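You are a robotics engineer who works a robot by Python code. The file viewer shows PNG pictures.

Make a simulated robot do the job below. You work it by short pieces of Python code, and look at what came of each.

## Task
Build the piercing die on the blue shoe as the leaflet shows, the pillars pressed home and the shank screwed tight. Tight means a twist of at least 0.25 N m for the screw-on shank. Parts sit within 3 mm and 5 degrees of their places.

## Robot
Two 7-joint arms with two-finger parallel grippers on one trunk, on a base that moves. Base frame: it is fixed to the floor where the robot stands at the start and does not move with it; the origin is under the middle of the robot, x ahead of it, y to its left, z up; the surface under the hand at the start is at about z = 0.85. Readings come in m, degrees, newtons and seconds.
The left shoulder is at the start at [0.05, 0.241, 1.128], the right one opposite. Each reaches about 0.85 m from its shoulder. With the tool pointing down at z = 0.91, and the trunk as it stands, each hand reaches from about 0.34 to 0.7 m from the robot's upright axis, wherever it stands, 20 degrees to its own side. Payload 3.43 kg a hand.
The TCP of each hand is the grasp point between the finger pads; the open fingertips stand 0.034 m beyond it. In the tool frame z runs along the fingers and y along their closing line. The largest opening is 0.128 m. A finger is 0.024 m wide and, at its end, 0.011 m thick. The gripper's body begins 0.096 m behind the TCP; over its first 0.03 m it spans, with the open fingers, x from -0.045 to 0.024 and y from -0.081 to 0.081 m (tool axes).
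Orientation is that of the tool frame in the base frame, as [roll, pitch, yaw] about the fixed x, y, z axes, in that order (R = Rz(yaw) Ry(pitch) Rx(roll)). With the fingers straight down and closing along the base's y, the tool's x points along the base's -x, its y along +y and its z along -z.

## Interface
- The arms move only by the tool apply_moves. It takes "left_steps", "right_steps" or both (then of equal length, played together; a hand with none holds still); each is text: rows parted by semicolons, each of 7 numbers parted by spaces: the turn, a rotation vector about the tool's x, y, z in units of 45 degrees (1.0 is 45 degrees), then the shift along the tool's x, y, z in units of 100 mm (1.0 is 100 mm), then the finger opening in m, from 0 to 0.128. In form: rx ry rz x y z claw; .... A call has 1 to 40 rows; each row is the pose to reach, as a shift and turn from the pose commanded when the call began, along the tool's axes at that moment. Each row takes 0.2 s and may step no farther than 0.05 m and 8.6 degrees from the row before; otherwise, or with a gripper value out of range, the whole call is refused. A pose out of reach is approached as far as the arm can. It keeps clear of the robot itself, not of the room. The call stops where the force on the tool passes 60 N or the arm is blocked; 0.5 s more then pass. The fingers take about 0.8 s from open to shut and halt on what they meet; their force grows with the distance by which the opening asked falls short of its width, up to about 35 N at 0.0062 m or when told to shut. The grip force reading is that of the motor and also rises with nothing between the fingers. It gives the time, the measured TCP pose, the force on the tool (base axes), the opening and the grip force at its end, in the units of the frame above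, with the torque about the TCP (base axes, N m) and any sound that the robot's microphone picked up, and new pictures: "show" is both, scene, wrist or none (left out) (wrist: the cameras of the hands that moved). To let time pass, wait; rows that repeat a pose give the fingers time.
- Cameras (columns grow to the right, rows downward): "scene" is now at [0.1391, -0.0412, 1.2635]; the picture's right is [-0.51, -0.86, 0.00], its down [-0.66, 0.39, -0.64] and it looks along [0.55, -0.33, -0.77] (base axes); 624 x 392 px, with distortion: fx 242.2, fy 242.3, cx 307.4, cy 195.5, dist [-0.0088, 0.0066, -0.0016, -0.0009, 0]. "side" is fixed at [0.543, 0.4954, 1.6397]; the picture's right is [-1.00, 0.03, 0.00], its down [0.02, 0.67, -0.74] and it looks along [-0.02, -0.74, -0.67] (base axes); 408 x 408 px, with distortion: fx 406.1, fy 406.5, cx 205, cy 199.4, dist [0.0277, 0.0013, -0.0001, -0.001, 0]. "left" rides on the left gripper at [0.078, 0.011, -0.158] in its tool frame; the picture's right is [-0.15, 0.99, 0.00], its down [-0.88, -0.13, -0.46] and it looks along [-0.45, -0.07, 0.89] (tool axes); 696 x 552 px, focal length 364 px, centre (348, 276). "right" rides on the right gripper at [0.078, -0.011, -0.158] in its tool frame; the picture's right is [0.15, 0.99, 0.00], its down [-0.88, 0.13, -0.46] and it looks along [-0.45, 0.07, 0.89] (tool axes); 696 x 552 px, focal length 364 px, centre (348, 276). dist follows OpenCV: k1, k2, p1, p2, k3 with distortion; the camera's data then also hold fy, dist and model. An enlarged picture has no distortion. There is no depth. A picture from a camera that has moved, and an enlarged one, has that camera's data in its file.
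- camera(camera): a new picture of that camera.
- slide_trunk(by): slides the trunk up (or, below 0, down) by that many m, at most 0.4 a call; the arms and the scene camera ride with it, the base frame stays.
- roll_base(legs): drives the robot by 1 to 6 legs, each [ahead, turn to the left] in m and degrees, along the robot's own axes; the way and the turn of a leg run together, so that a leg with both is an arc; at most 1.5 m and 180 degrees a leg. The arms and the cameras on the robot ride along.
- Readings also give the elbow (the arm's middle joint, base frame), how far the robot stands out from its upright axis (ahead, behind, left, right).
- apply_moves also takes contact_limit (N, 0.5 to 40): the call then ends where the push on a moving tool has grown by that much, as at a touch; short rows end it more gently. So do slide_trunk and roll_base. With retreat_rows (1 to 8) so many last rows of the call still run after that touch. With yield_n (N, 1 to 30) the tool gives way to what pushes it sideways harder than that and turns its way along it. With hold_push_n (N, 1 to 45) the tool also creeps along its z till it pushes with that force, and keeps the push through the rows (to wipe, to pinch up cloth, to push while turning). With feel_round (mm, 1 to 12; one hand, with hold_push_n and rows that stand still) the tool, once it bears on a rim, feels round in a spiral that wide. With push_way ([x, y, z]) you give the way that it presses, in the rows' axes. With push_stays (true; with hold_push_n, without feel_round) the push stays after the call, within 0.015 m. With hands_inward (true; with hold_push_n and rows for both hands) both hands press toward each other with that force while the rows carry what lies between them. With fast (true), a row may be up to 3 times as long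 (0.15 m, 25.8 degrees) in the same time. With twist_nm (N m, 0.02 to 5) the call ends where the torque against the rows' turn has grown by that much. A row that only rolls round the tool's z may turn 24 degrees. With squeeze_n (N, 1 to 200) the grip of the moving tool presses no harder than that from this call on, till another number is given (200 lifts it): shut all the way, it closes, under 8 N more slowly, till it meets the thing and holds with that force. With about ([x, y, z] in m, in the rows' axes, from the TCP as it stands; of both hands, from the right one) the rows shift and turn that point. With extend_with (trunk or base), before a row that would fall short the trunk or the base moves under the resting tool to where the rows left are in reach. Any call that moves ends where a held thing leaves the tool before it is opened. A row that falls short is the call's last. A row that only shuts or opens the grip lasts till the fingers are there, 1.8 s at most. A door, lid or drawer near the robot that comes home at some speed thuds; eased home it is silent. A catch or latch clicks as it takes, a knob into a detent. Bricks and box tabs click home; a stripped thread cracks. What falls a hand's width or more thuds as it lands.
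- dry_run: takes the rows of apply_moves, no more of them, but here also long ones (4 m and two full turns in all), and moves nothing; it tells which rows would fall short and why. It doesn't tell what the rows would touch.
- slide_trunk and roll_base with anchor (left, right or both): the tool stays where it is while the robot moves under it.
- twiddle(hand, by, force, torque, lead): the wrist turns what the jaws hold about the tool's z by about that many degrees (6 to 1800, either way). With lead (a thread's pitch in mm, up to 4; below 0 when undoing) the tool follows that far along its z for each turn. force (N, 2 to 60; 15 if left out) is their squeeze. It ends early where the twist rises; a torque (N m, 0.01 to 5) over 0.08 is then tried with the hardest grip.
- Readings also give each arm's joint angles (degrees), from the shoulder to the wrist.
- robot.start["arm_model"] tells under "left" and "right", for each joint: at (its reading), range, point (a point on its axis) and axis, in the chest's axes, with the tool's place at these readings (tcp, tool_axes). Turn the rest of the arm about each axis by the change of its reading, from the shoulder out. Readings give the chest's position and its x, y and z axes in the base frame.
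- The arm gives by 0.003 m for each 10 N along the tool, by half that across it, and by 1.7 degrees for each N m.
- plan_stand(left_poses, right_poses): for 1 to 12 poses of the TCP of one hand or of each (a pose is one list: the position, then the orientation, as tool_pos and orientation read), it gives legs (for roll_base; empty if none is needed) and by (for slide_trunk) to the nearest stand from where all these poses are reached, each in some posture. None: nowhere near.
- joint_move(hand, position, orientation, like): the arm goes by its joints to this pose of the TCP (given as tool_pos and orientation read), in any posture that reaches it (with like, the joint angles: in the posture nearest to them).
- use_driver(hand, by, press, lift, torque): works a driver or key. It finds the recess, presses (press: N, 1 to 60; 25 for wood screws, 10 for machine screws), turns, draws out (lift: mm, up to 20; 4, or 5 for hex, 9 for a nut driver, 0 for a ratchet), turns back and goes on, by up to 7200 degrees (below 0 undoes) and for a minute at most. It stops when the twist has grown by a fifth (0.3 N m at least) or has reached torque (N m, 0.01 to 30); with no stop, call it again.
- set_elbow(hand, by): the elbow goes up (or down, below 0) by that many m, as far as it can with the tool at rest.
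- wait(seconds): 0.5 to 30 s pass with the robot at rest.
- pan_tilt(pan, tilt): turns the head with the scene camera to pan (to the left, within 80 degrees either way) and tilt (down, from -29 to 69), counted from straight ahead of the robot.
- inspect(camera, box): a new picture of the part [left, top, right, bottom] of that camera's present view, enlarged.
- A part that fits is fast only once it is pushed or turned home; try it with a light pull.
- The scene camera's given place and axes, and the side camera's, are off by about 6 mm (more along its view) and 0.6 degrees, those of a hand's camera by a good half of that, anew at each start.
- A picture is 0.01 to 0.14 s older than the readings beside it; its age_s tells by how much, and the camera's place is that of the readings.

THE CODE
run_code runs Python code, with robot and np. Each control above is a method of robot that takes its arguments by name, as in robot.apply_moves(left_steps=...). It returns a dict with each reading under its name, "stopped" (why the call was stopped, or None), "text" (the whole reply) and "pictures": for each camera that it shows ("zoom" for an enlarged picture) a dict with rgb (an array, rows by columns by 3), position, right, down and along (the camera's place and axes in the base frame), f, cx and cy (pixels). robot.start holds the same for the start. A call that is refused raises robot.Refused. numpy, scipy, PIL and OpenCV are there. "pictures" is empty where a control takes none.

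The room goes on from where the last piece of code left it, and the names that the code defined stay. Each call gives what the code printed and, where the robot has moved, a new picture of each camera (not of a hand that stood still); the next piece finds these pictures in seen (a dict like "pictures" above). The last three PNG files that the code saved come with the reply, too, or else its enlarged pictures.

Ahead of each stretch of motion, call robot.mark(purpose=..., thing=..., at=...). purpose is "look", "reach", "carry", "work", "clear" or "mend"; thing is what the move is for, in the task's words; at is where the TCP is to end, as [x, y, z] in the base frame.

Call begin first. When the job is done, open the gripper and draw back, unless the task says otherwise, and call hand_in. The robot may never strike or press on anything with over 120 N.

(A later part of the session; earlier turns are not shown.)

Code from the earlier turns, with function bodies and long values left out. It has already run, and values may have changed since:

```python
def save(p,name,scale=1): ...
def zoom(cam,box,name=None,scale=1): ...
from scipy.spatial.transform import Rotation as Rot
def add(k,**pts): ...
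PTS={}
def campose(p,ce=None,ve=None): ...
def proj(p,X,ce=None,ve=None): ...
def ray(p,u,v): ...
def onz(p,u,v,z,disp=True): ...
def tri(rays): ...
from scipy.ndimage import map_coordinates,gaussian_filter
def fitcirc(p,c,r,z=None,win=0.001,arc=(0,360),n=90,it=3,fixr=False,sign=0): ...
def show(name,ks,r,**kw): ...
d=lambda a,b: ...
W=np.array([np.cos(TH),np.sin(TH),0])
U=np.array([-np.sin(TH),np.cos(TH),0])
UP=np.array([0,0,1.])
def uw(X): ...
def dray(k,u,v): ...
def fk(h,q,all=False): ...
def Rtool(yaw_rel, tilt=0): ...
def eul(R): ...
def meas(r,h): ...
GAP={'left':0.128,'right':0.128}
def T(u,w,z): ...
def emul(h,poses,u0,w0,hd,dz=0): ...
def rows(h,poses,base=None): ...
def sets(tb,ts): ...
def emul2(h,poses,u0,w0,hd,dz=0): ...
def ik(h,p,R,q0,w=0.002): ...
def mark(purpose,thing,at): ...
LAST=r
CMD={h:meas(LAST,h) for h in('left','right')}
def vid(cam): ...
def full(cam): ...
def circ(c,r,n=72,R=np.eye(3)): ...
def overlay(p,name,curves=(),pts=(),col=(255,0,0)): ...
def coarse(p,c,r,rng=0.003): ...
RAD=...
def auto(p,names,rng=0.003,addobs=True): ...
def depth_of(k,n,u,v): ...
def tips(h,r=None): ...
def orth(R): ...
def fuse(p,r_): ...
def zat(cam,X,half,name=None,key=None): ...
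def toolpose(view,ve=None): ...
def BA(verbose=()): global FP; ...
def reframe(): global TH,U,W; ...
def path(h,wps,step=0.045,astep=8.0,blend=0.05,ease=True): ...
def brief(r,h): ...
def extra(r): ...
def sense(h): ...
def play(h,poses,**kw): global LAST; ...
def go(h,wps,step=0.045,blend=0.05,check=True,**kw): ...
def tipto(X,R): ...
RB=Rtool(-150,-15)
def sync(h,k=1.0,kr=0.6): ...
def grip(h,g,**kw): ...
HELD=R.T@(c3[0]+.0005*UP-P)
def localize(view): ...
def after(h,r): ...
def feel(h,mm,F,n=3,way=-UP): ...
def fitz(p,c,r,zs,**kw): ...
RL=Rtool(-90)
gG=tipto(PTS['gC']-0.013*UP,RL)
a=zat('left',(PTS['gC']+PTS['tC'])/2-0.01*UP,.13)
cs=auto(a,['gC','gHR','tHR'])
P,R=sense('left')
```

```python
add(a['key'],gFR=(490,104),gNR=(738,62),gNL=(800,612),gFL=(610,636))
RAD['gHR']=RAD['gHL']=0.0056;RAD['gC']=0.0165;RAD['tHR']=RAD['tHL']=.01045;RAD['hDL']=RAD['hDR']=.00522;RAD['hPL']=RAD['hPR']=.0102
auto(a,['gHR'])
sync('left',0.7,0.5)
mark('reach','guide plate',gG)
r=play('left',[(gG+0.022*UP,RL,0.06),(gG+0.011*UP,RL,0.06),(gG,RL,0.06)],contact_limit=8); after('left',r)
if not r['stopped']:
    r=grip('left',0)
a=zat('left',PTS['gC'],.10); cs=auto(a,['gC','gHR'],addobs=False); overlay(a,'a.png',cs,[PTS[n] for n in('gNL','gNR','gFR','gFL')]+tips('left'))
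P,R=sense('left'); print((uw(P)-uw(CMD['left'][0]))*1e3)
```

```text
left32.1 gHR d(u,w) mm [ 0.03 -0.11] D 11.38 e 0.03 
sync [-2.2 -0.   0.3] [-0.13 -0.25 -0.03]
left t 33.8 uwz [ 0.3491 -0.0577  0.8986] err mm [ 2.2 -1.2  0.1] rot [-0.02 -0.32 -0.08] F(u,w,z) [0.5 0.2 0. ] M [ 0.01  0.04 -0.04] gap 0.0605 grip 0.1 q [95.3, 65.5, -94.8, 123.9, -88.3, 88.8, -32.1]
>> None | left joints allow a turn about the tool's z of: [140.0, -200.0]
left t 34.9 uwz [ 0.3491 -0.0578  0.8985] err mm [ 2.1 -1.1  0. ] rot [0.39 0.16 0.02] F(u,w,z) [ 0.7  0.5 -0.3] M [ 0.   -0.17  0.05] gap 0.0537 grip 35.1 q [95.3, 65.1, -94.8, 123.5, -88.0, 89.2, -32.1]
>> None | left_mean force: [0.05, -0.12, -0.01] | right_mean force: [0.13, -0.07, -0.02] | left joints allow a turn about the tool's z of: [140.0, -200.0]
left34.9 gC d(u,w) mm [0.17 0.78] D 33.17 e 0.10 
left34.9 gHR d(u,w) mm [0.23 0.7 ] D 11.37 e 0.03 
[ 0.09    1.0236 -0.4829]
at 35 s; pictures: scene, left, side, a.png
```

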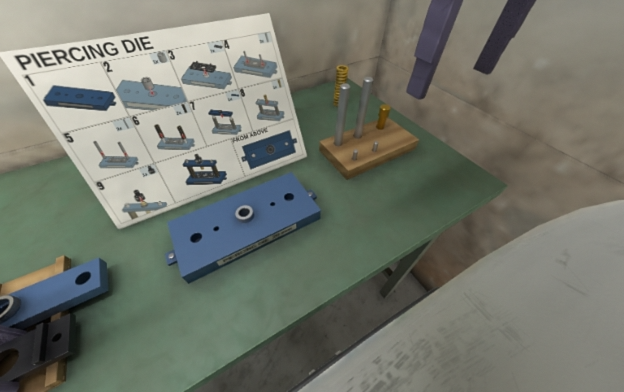

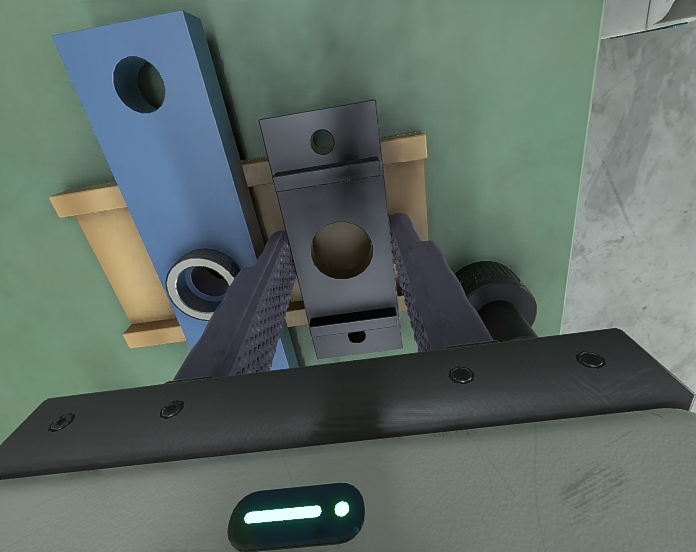

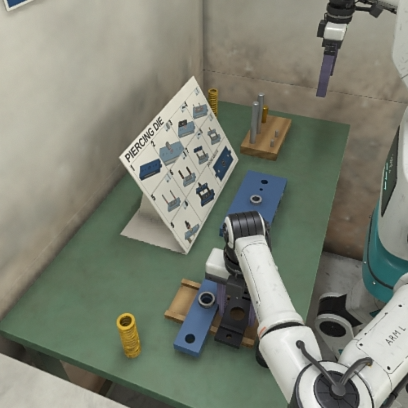

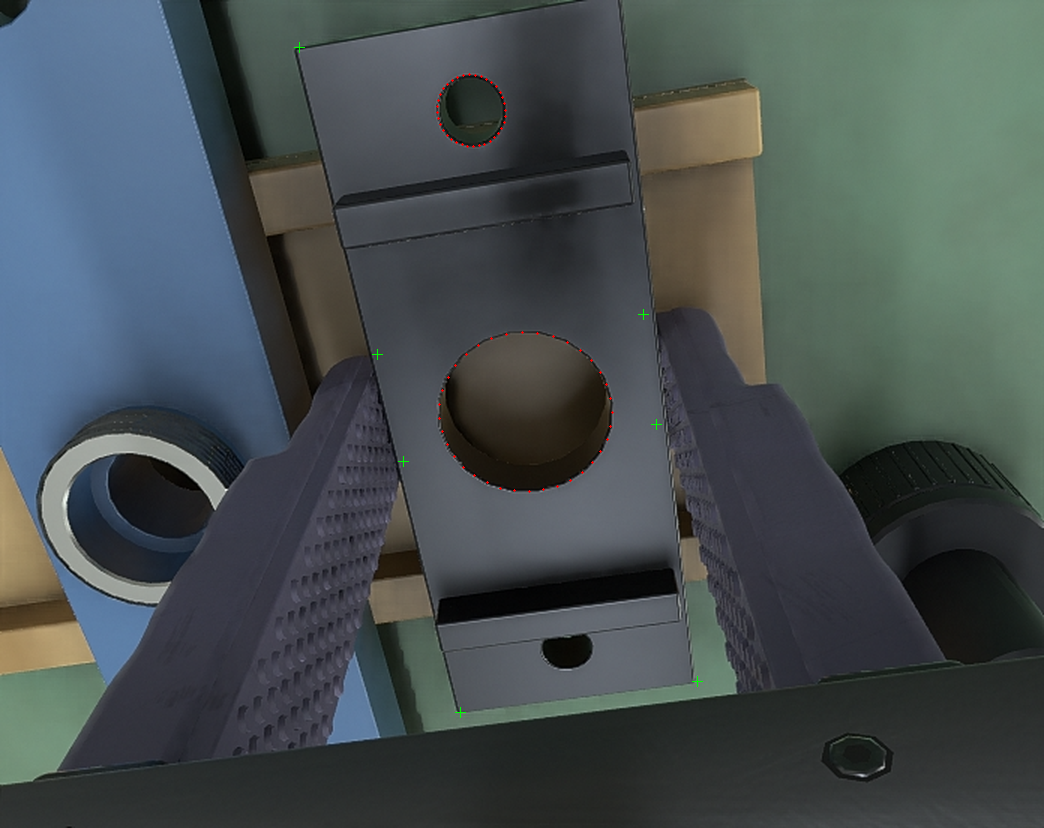

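```python
def heldfit(h,p,pts,rng=0.003):
    """pts: name->(tool coords, radius); refit in picture p; returns tool coords"""
    P,R=sense(h); out={}; cs=[]
    for n,(x,rad) in pts.items():
        c=P+R@x; f=fitcirc(p,coarse(p,c,rad,rng),rad,win=.0006); out[n]=(R.T@(f[0]-P),rad); cs.append(circ(f[0],f[1],36))
        print(n,'uwz mm',(uw(f[0])*1e3).round(2),'slip',((out[n][0]-x)*1e3).round(2),'D %.2f e %.2f'%(f[1]*2e3,f[2]))
    return out,cs
P,R=sense('left'); HG,_=heldfit('left',a,{n:(R.T@(PTS[n]-P),RAD[n]) for n in('gC','gHR')}); HAX=R.T@UP; print(HG,HAX)
tgt=PTS['hC']+(0.012+0.006+0.0117)*UP-RL@HG['gC'][0]
mark('carry','guide plate',tgt)
pre=[(gG+d*UP,RL,0) for d in(0.003,0.008,0.016)]
sv=CMD['left']; CMD['left']=pre[-1][:2]; ps=path('left',[(gG+0.05*UP,RL,0),(tgt+0.015*UP,RL,0),(tgt,RL,0)],step=0.03,blend=0.03); CMD['left']=sv
print(robot.dry_run(left_steps=rows('left',pre+ps))['text'])
r=play('left',pre+ps); after('left',r)
a=zat('left',PTS['hC']-0.02*U,.15); cs=auto(a,['hPL','hPR']); localize(a['view']); HG2,c2=heldfit('left',a,HG); overlay(a,'a.png',cs+c2,[PTS[n] for n in('sNL','sNR','sFR','sFL')])
b=zat('scene',PTS['hC'],.11); cs=auto(b,['hPL','hPR']); localize(b['view']); _,c2=heldfit('left',b,{'gHR':HG['gHR'],'gHL':(2*HG['gC'][0]-HG['gHR'][0],.0056)}); overlay(b,'b.png',cs+c2)
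```

```text
gC uwz mm [349.44 -59.42 877.49] slip [-0.17 -0.78 -0.  ] D 33.16 e 0.09
gHR uwz mm [293.51 -59.44 877.49] slip [-0.23 -0.7  -0.  ] D 11.37 e 0.03
{'gC': (array([0.    , 0.0001, 0.0205]), 0.0165), 'gHR': (array([0.056 , 0.0001, 0.0202]), 0.0056)} [-0.006  0.006 -1.   ]
every row is in reach
left t 39.0 uwz [0.0015 0.0021 0.9289] err mm [ 2.4  0.6 -0.6] rot [ 0.32 -0.02 -0.08] F(u,w,z) [ 0.5 -0.3 -6.6] M [-0.02  0.03 -0.02] gap 0.0537 grip 35.2 q [97.8, -1.6, -92.7, 78.4, -81.8, 89.0, -10.8]
>> None | left joints allow a turn about the tool's z of: [160.0, -200.0]
left39.0 hPL d(u,w) mm [-1.84 -0.48] D 20.39 e 0.23 REJ
left39.0 hPR d(u,w) mm [-0.38  0.09] D 20.58 e 0.05 
gC uwz mm [  1.66   1.67 907.95] slip [-0.01 -0.12 -0.  ] D 33.01 e 0.10
gHR uwz mm [-54.27   1.53 908.03] slip [-0.01 -0.04 -0.  ] D 11.24 e 0.08
scene39.0 hPL d(u,w) mm [-0.1   0.19] D 20.35 e 0.03 
scene39.0 hPR d(u,w) mm [-0.12  0.15] D 20.35 e 0.05 
gHR uwz mm [-54.04   1.22 908.03] slip [-0.24  0.26  0.  ] D 10.54 e 0.08
gHL uwz mm [ 57.89   1.77 907.88] slip [-0.31 -0.16  0.  ] D 10.56 e 0.07
at 39 s; pictures: scene, left, side, a.png, b.png
```

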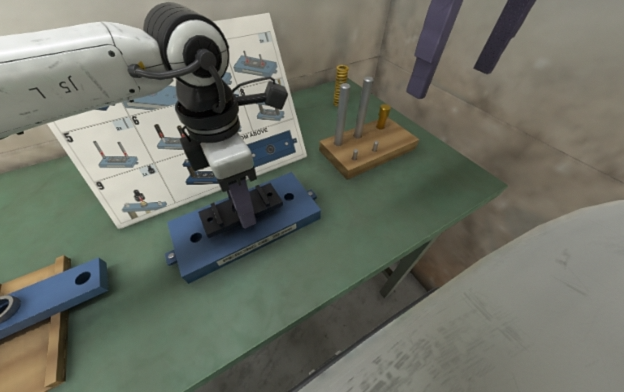

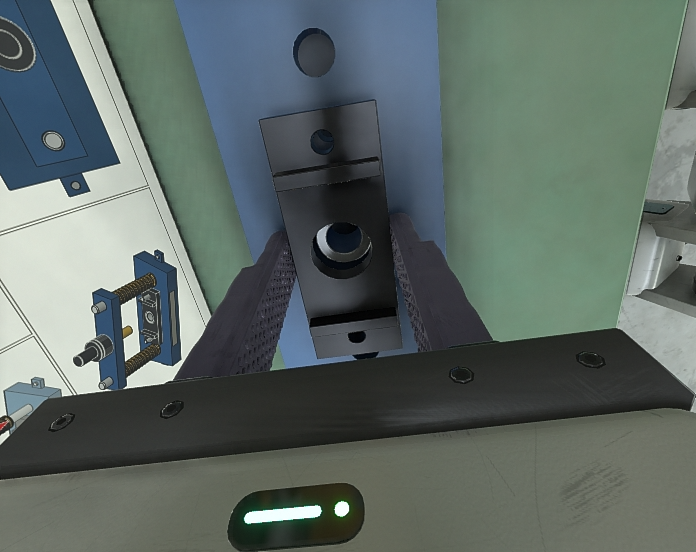

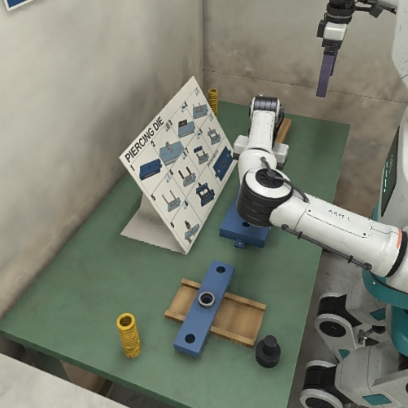

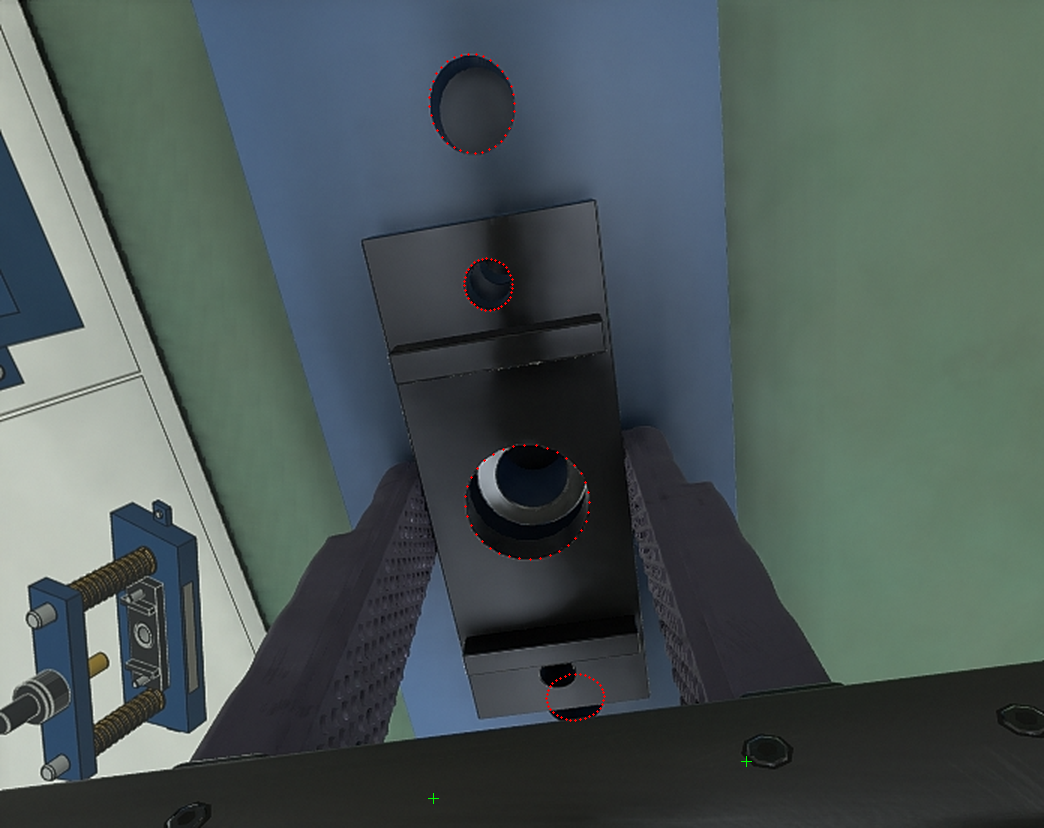

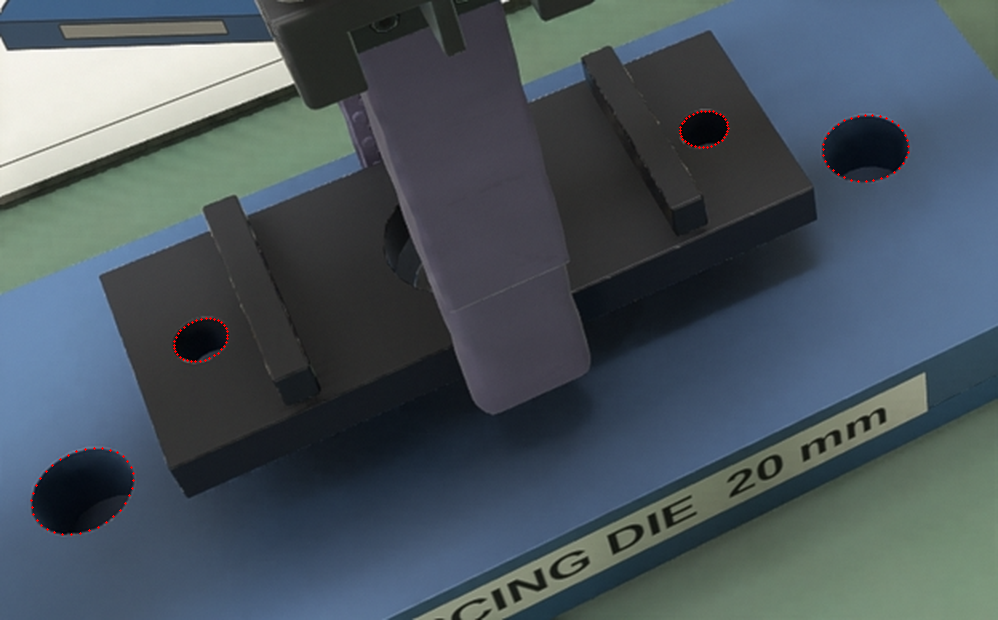

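```python
def rz(a): return Rot.from_euler('z',a,degrees=True).as_matrix()
P,R=CMD['left']; R2=rz(0.18)@R; d=-0.0005*U-0.0015*W
dz=0.9080-(PTS['hC'][2]+0.0135)+0.0005
mark('carry','guide plate',P+d-dz*UP)
r=play('left',[(P+d-z*UP,R2,0) for z in(0.001,0.002,0.0035,0.006,0.009,0.012,0.0145,dz)],contact_limit=7); after('left',r)
a=zat('left',PTS['hC']-0.03*U,.13); cs=auto(a,['hPR']); localize(a['view']); HG2,c2=heldfit('left',a,HG,.001); overlay(a,'a.png',cs+c2)
b=zat('scene',PTS['hC'],.11); cs=auto(b,['hPL','hPR']); localize(b['view']); _,c2=heldfit('left',b,{'gHR':HG['gHR'],'gHL':(2*HG['gC'][0]-HG['gHR'][0],.0056)}); overlay(b,'b.png',cs+c2)
zat('left',PTS['hDR'],.02,'c.png')
```

```text
left t 40.8 uwz [-0.0004  0.0017  0.914 ] err mm [ 2.8 -1.1  0.2] rot [ 0.18 -0.08 -0.26] F(u,w,z) [ 1.2 -0.4 -4.2] M [0.11 0.01 0.01] gap 0.0537 grip 34.7 q [96.5, -1.9, -93.7, 78.4, -82.9, 87.7, -10.5]
>> None | left joints allow a turn about the tool's z of: [160.0, -190.0]
left40.8 hPR d(u,w) mm [-0.19 -0.15] D 20.58 e 0.04 
gC uwz mm [  0.01   1.02 893.13] slip [-0.16 -0.19  0.  ] D 32.64 e 0.13
gHR uwz mm [-56.01   1.   893.27] slip [-0.06 -0.23  0.  ] D 10.90 e 0.07
scene40.8 hPL d(u,w) mm [-0.02  0.13] D 20.37 e 0.03 
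scene40.8 hPR d(u,w) mm [-0.02  0.09] D 20.33 e 0.05 
gHR uwz mm [-55.91   0.67 893.27] slip [-0.16  0.1   0.  ] D 10.60 e 0.08
gHL uwz mm [ 56.19   1.34 893.  ] slip [-0.41 -0.43  0.  ] D 10.65 e 0.06
at 41 s; pictures: scene, left, side, a.png, b.png, c.png
```

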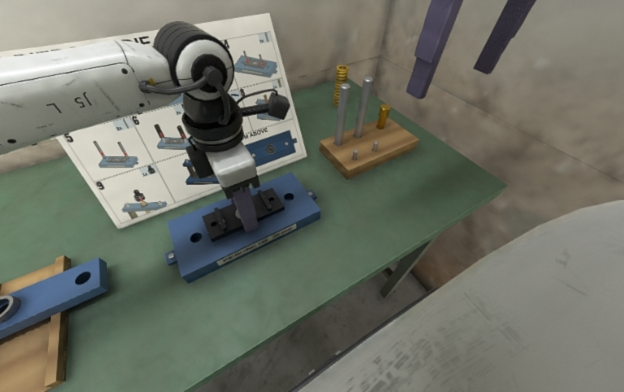

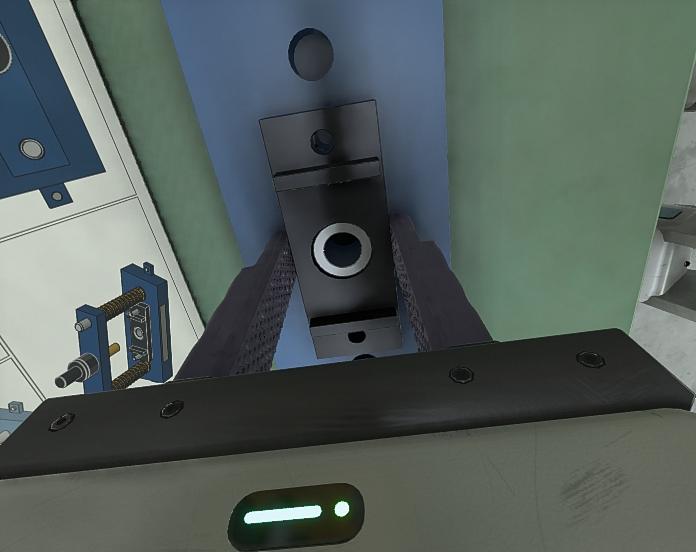

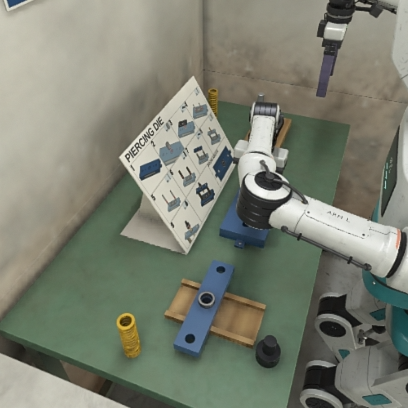

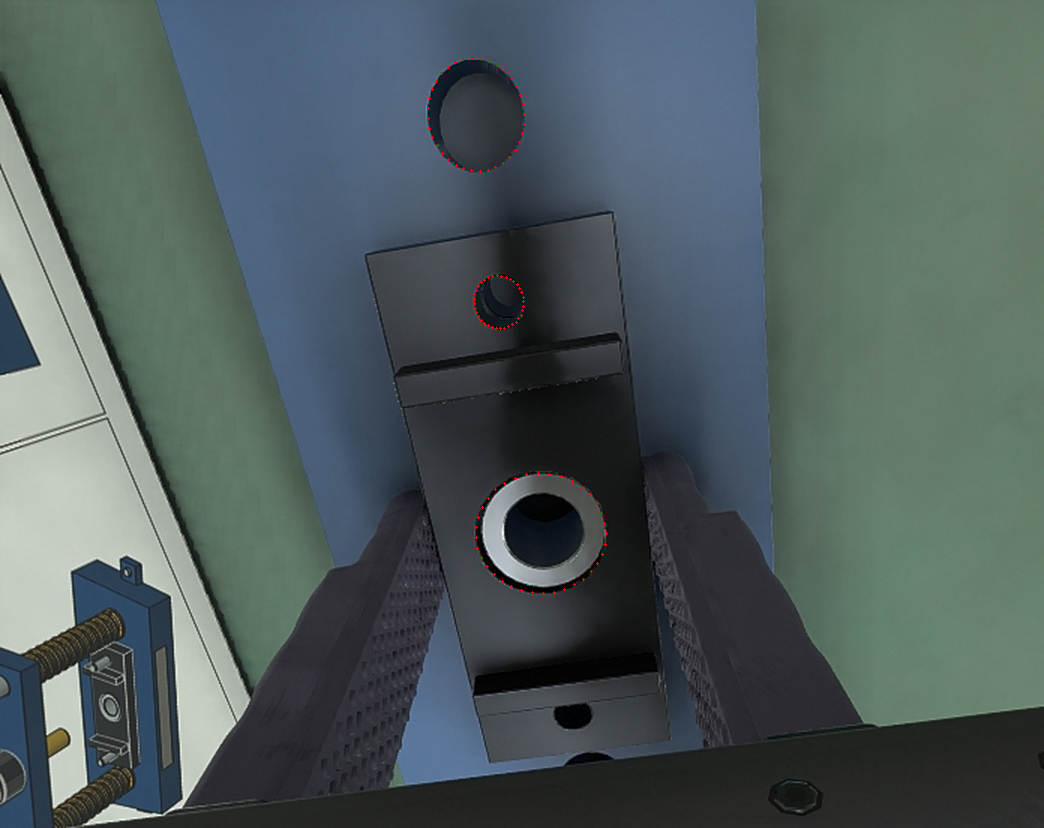

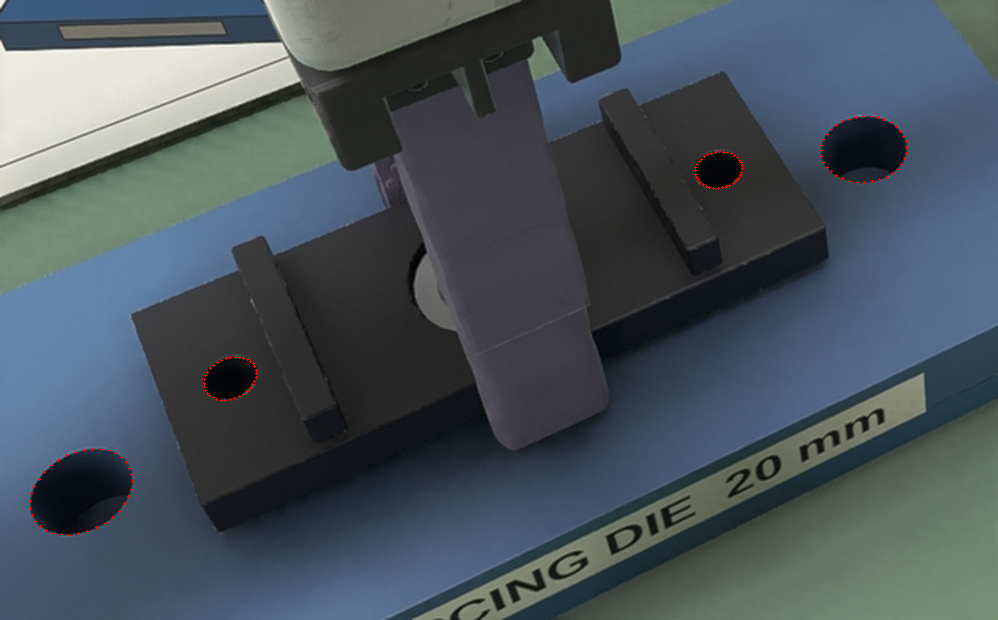

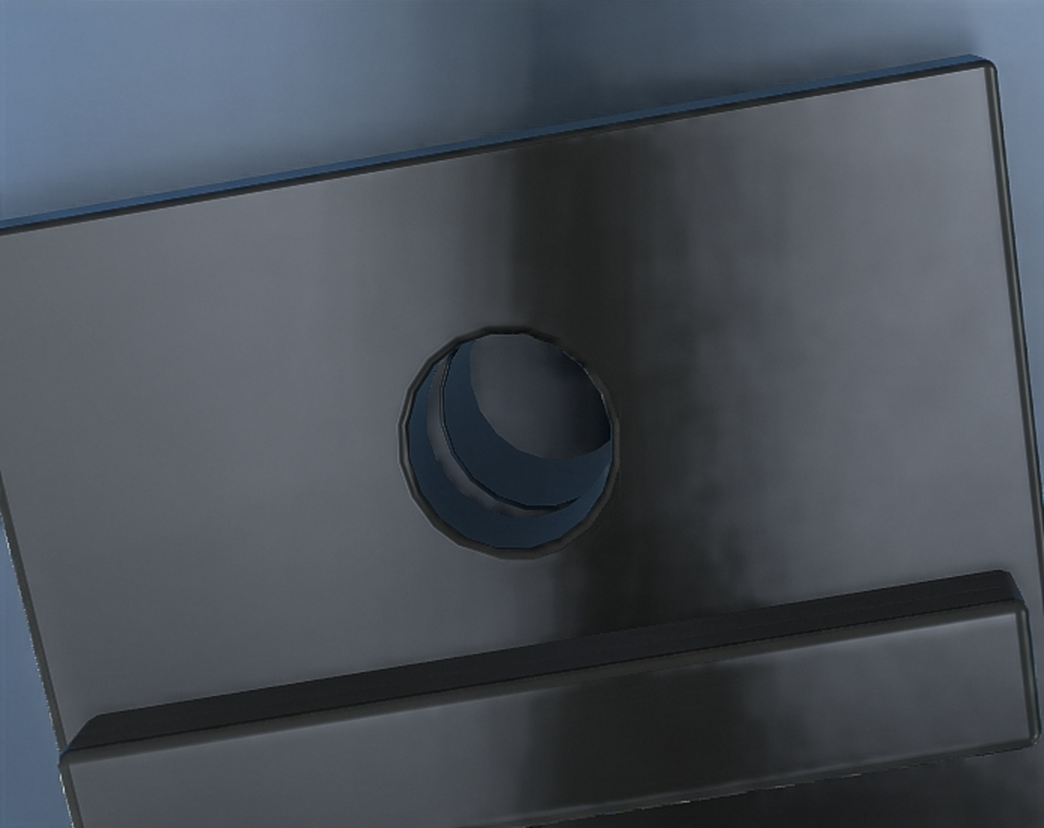

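```python
def platecheck():
    a=zat('left',PTS['hC']-0.03*U,.13); cs=auto(a,['hPR']); localize(a['view']); HG2,c2=heldfit('left',a,HG,.001)
    b=zat('scene',PTS['hC'],.11); cs=auto(b,['hPL','hPR']); localize(b['view']); _,c2=heldfit('left',b,{'gHR':HG['gHR'],'gHL':(2*HG['gC'][0]-HG['gHR'][0],.0056)})
    zat('left',PTS['hDR'],.02,'a.png'); zat('left',PTS['hC']+.01*UP,.02,'b.png')
P,R=CMD['left']; R2=rz(0.25)@R; d=-0.0013*W
mark('carry','guide plate',P+d)
r=play('left',[(P+d*0.7,R2,0),(P+d-0.0003*UP,R2,0)]); platecheck()
```

```text
left t 41.4 uwz [-0.      0.0015  0.914 ] err mm [ 4.  -1.2  0.5] rot [ 0.09 -0.04  0.09] F(u,w,z) [ 0.1  3.  -0.4] M [-0.02 -0.01 -0.01] gap 0.0537 grip 35.1 q [96.5, -1.7, -93.7, 78.7, -82.9, 87.6, -9.8]
>> None | left joints allow a turn about the tool's z of: [160.0, -180.0]
left41.4 hPR d(u,w) mm [ 0.14 -0.62] D 20.59 e 0.05 
gC uwz mm [  0.27   0.81 893.18] slip [-0.14 -0.26  0.  ] D 32.52 e 0.15
gHR uwz mm [-55.78   1.33 893.43] slip [-0.02 -0.28  0.  ] D 10.83 e 0.10
scene41.4 hPL d(u,w) mm [0.07 0.17] D 20.36 e 0.05 
scene41.4 hPR d(u,w) mm [0.04 0.12] D 20.37 e 0.05 
gHR uwz mm [-55.58   1.05 893.43] slip [-0.22 -0.    0.  ] D 10.69 e 0.07
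gHL uwz mm [ 56.42   0.54 892.92] slip [-0.36 -0.48  0.  ] D 10.70 e 0.07
at 41 s; pictures: scene, side, a.png, b.png
```

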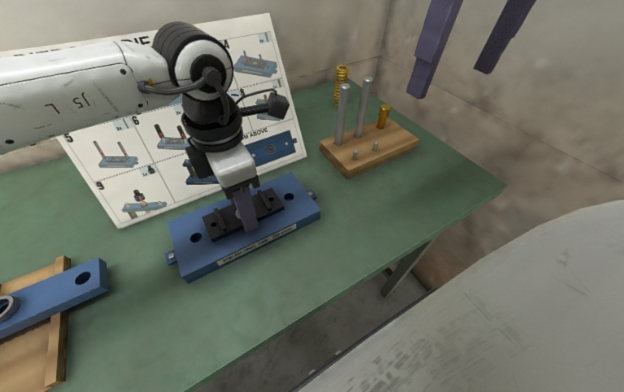

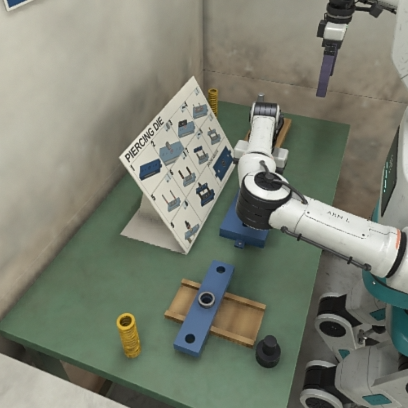

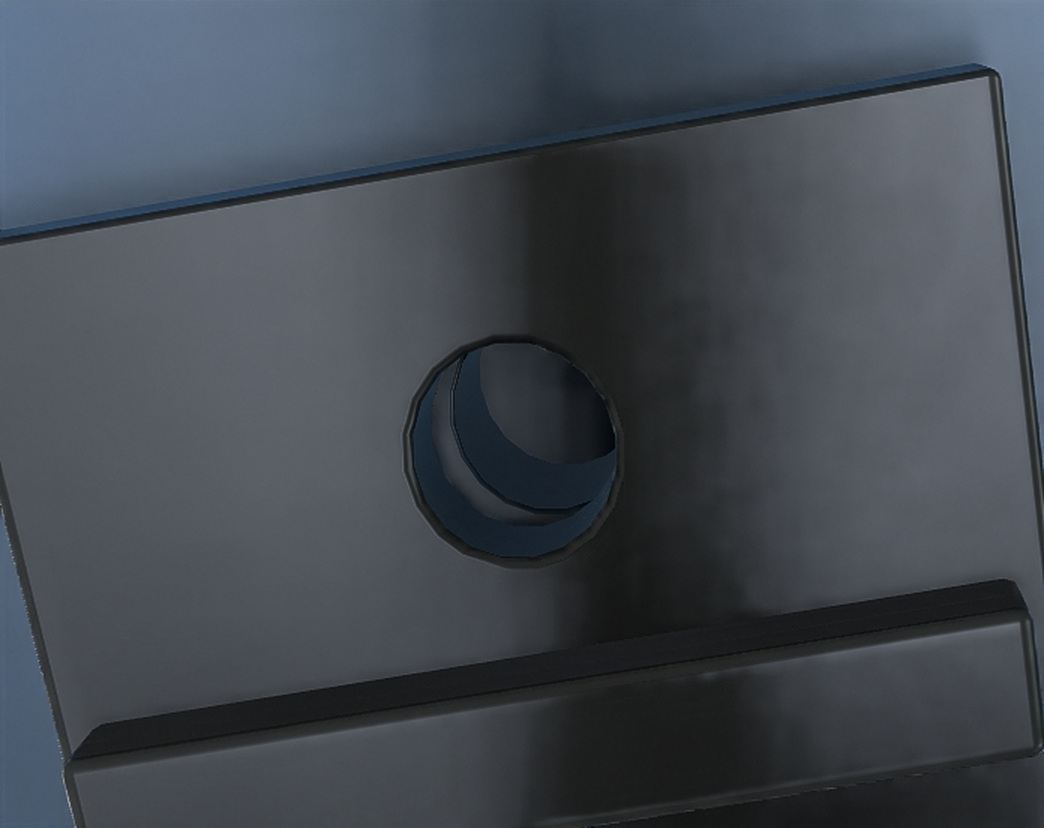

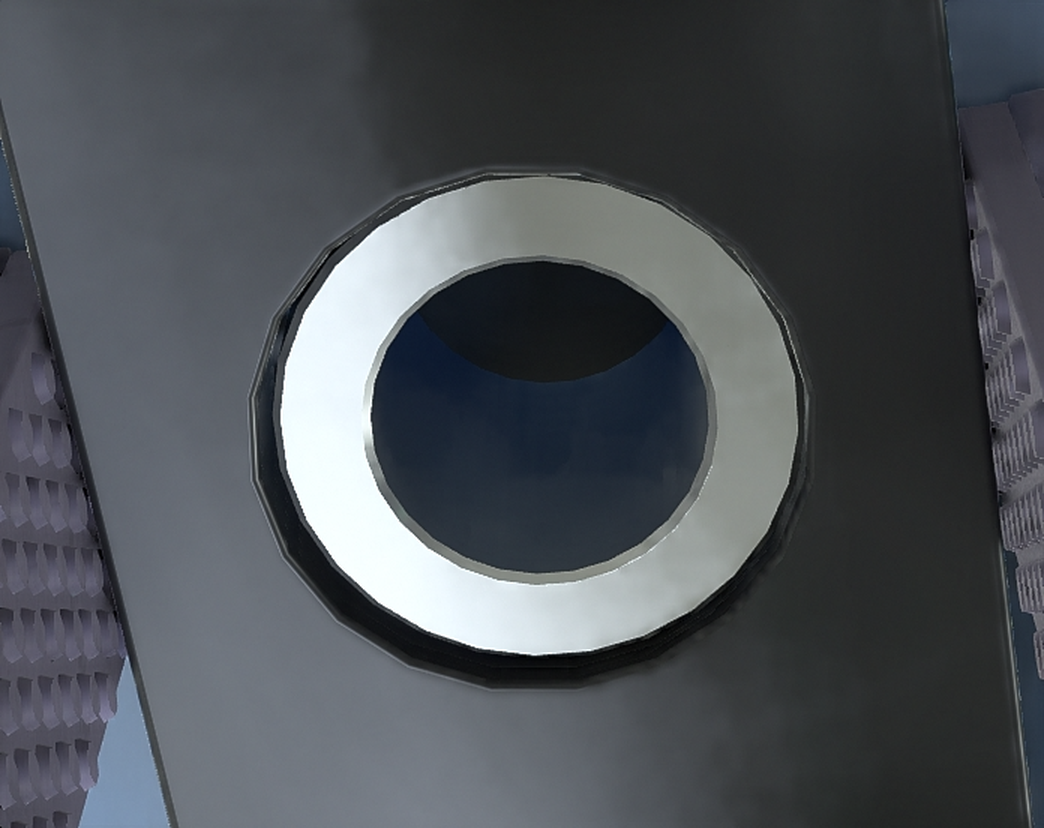

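```python
P,R=CMD['left']; R2=rz(-0.25)@R
mark('carry','guide plate',P+0.0012*UP)
r=play('left',[(P+0.0008*UP,R2,0),(P+0.0012*UP,R2,0)]); platecheck()
```

```text
left t 41.9 uwz [-0.0002  0.0012  0.914 ] err mm [ 3.6 -1.2 -0.7] rot [ 0.18 -0.08  0.34] F(u,w,z) [ 1.3  2.3 -1.7] M [ 0.05 -0.02 -0.04] gap 0.0537 grip 34.8 q [96.5, -1.7, -93.7, 78.7, -82.9, 87.7, -9.8]
>> None | left joints allow a turn about the tool's z of: [160.0, -180.0]
left41.9 hPR d(u,w) mm [ 0.15 -0.7 ] D 20.59 e 0.03 
gC uwz mm [  0.28   0.51 893.19] slip [-0.21 -0.25  0.  ] D 32.52 e 0.10
gHR uwz mm [-55.84   1.03 893.36] slip [-0.02 -0.26  0.  ] D 10.90 e 0.12
scene41.9 hPL d(u,w) mm [0.04 0.15] D 20.36 e 0.05 
scene41.9 hPR d(u,w) mm [0.06 0.11] D 20.32 e 0.05 
gHR uwz mm [-55.69   0.73 893.36] slip [-0.17  0.03  0.  ] D 10.61 e 0.07
gHL uwz mm [ 56.36   0.27 893.01] slip [-0.35 -0.5   0.  ] D 10.64 e 0.05
at 42 s; pictures: scene, side, a.png, b.png
```

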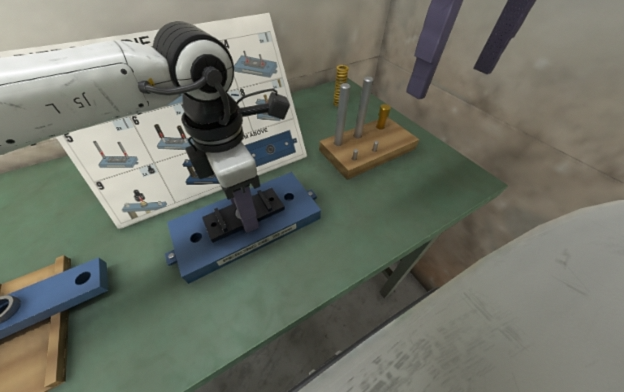

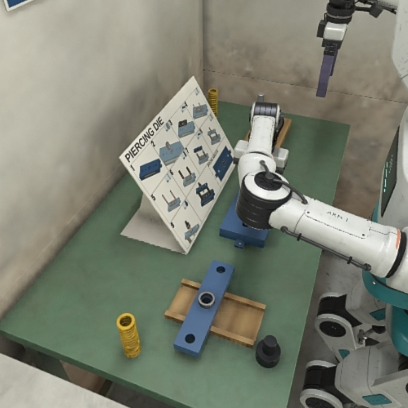

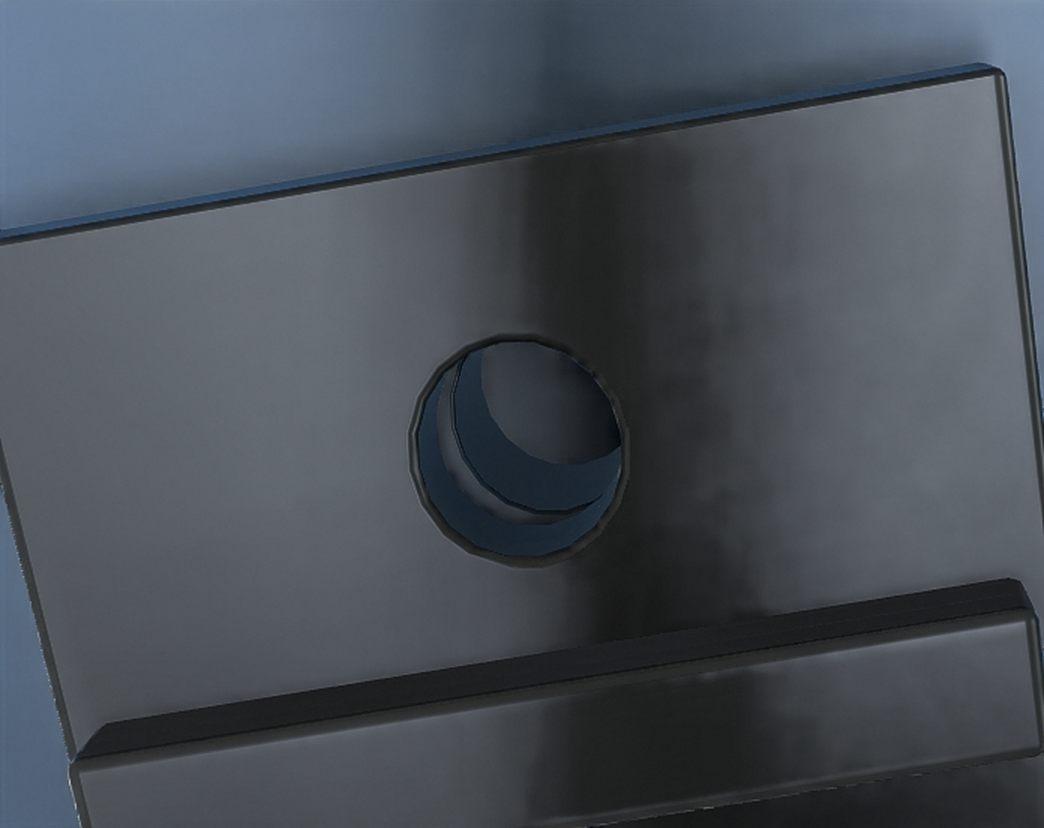

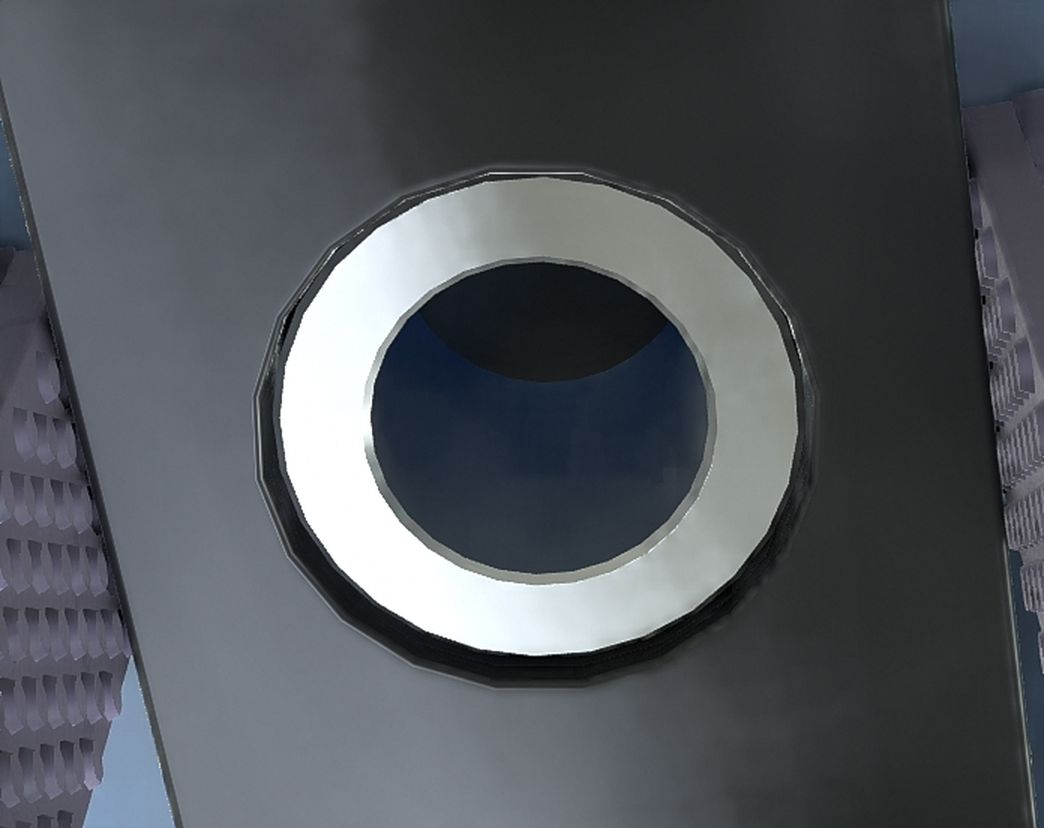

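```python
mark('clear','guide plate',CMD['left'][0])
r=grip('left',0.066)
ZG=PTS['hC'][2]+0.0117
def platelies(cams=('left','scene')):
    out={}
    for cam in cams:
        a=zat(cam,PTS['hC']-0.02*U,.13); auto(a,['hPR'] if cam=='left' else ['hPL','hPR']); localize(a['view'])
        for n in('hDR','hDL'):
            if cam=='left' and n=='hDL': continue
            c=np.array([*PTS[n][:2],ZG]); f=fitcirc(a,coarse(a,c,.0054,.002),.0054,win=.0005); print(cam,n,((uw(f[0])-uw(c))*1e3).round(2),round(f[1]*2e3,2)); out[cam,n]=f[0]
    return out
GH=platelies()
zat('left',PTS['hDR'],.02,'a.png'); zat('left',PTS['hC']+.01*UP,.02,'b.png');zat('scene',PTS['hC'],.11,'c.png')
```

```text
left t 43.1 uwz [-0.0002 -0.      0.9147] err mm [ 2.5 -0.8  0. ] rot [ 0.18 -0.08  0.24] F(u,w,z) [-0.8 -0.5 -0.1] M [ 0.01 -0.   -0.01] gap 0.0656 grip 0.1 q [96.5, -1.8, -93.7, 78.7, -82.9, 87.7, -9.8]
>> None | left_mean force: [0.25, 0.25, -1.56] | right_mean force: [0.07, 0.31, -0.25] | left joints allow a turn about the tool's z of: [160.0, -180.0]
left43.1 hPR d(u,w) mm [ 0.24 -0.35] D 20.68 e 0.03 
left hDR [-0.01  0.16  0.  ] 11.01
scene43.1 hPL d(u,w) mm [0.01 0.24] D 20.30 e 0.05 
scene43.1 hPR d(u,w) mm [0.   0.19] D 20.27 e 0.05 
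scene hDR [-0.06  0.15  0.  ] 10.45
scene hDL [-0.02  0.12  0.  ] 10.68
at 43 s; pictures: scene, left, side, a.png, b.png, c.png
```

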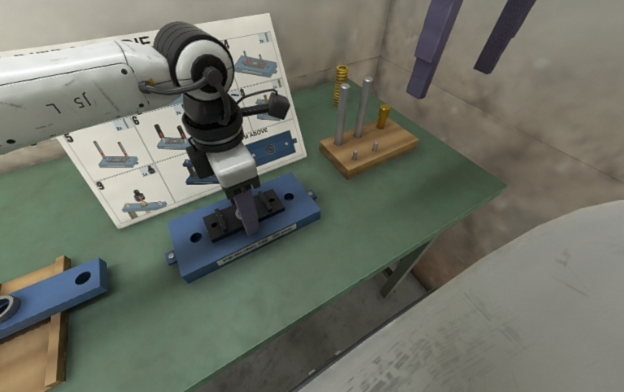

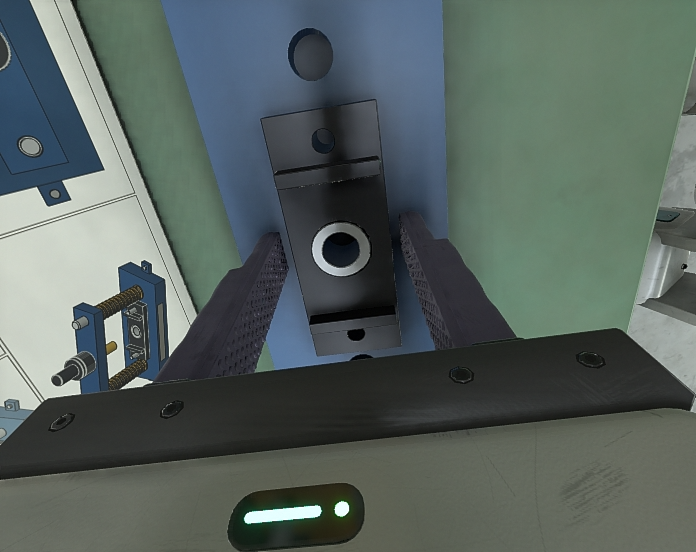

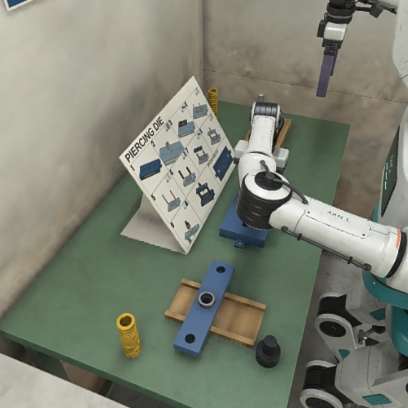

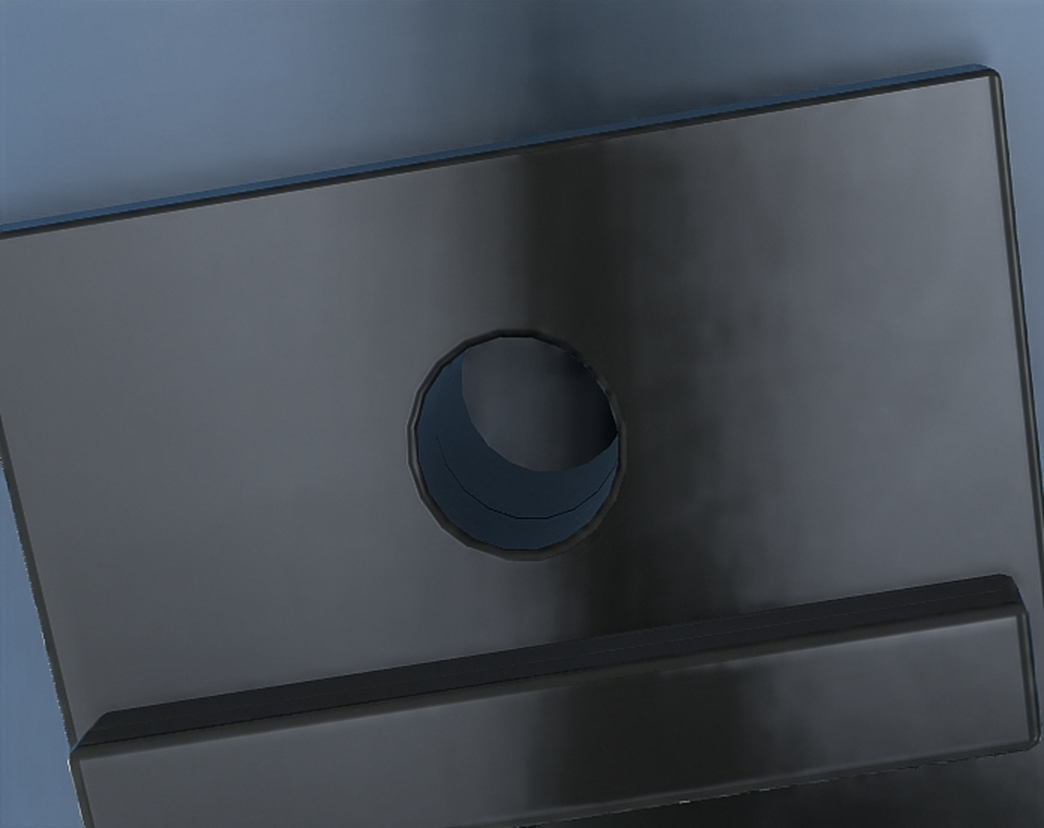

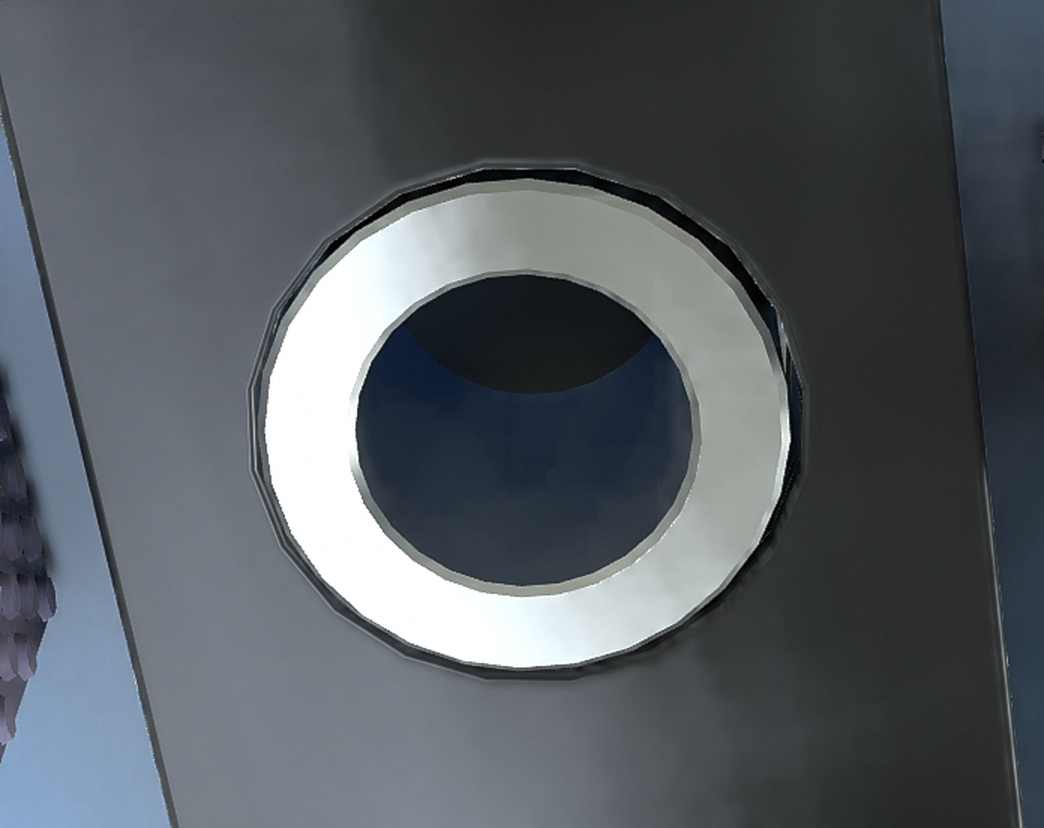

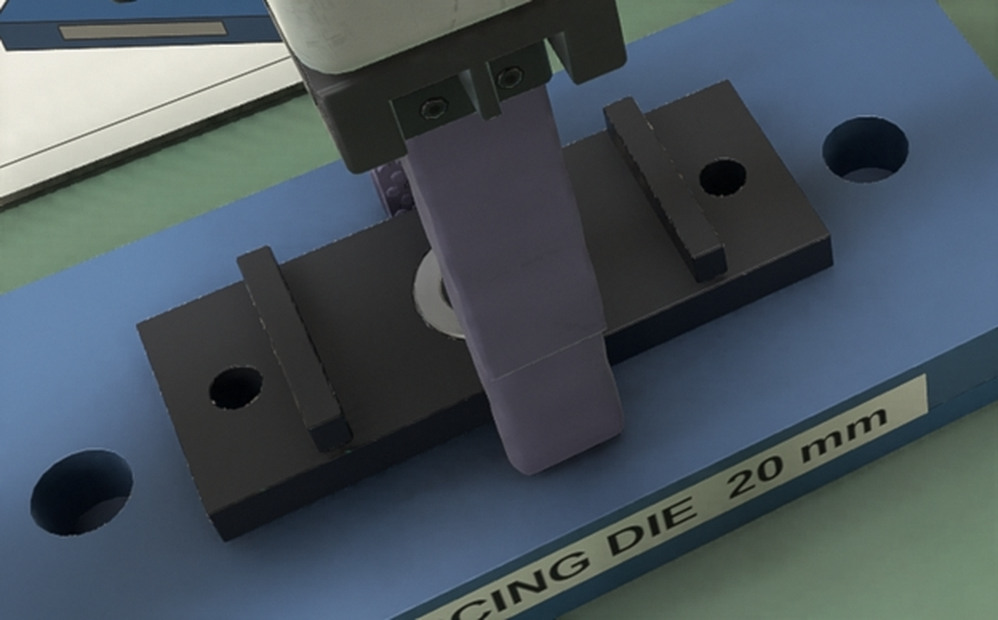

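```python
sync('left',0.9,0.5)
gS1=PTS['spr1']-0.018*UP
mark('reach','spring',gS1+0.075*UP)
r=go('left',[(CMD['left'][0]+0.08*UP,RL,0.066),(T(.3,.03,1.035),RL,0.06),(gS1+0.075*UP,RL,0.056)],blend=0.08)
RR=Rtool(0); tp=T(-.275,-.035,1.05)
Bc=np.array(LAST['chest position']); Ac=np.array(LAST['chest axes']).T
q1,e=ik('right',Ac.T@(tp-Bc),Ac.T@RR,np.array([105,50,-80,95,-72,105,40.])); q0=np.array(LAST['right_joint angles']); print(q1,e)
for s in np.linspace(0,1,7):
    P_,R_=fk('right',q0+(q1-q0)*s); print(uw(Ac@P_+Bc),R_[:,2])
mark('reach','dowel',tp)
r=robot.joint_move(hand='right',position=[float(x) for x in tp],orientation=eul(RR),like=[float(x) for x in q1]); LAST=r; CMD['right']=(tp,RR); brief(r,'right'); extra(r)
```

```text
sync [ 2.5 -0.6  0. ] [ 0.12 -0.1   0.25]
left t 46.6 uwz [0.4898 0.1208 1.0157] err mm [ 1.4 -0.7 -0.3] rot [ 0.3   0.2  -0.18] F(u,w,z) [-1.1 -0.6  1. ] M [0.01 0.03 0.02] gap 0.0567 grip 0.1 q [102.9, 48.1, -88.1, 61.4, -88.0, 104.5, -76.9]
>> None | left joints allow a turn about the tool's z of: [90.0, -250.0]
[107.0833  68.9125 -80.3794 107.3621 -75.6662 112.2688  42.1418] 0.00027148138808383884
[-0.3076 -0.096   1.1319] [-0.0006  0.0007 -1.    ]
[-0.3499 -0.1117  1.1111] [ 0.0293  0.0846 -0.996 ]
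[-0.3631 -0.1141  1.0795] [ 0.0393  0.1795 -0.983 ]
[-0.3509 -0.1009  1.0508] [ 0.026   0.2461 -0.9689]
[-0.3232 -0.0784  1.035 ] [-0.0015  0.249  -0.9685]
[-0.2935 -0.0548  1.0351] [-0.0184  0.1671 -0.9858]
[-0.275  -0.035   1.0499] [-0.0001 -0.0001 -1.    ]
right t 50.7 uwz [-0.2754 -0.0343  1.0502] err mm [ 0.5 -0.7  0.2] rot [0.26 0.11 0.02] F(u,w,z) [-0.3  0.4  0.4] M [ 0.01 -0.01  0.02] gap 0.1281 grip 0.2 q [107.1, 69.0, -80.6, 107.1, -75.6, 112.0, 41.8]
at 51 s; pictures: scene, right, left, side
```

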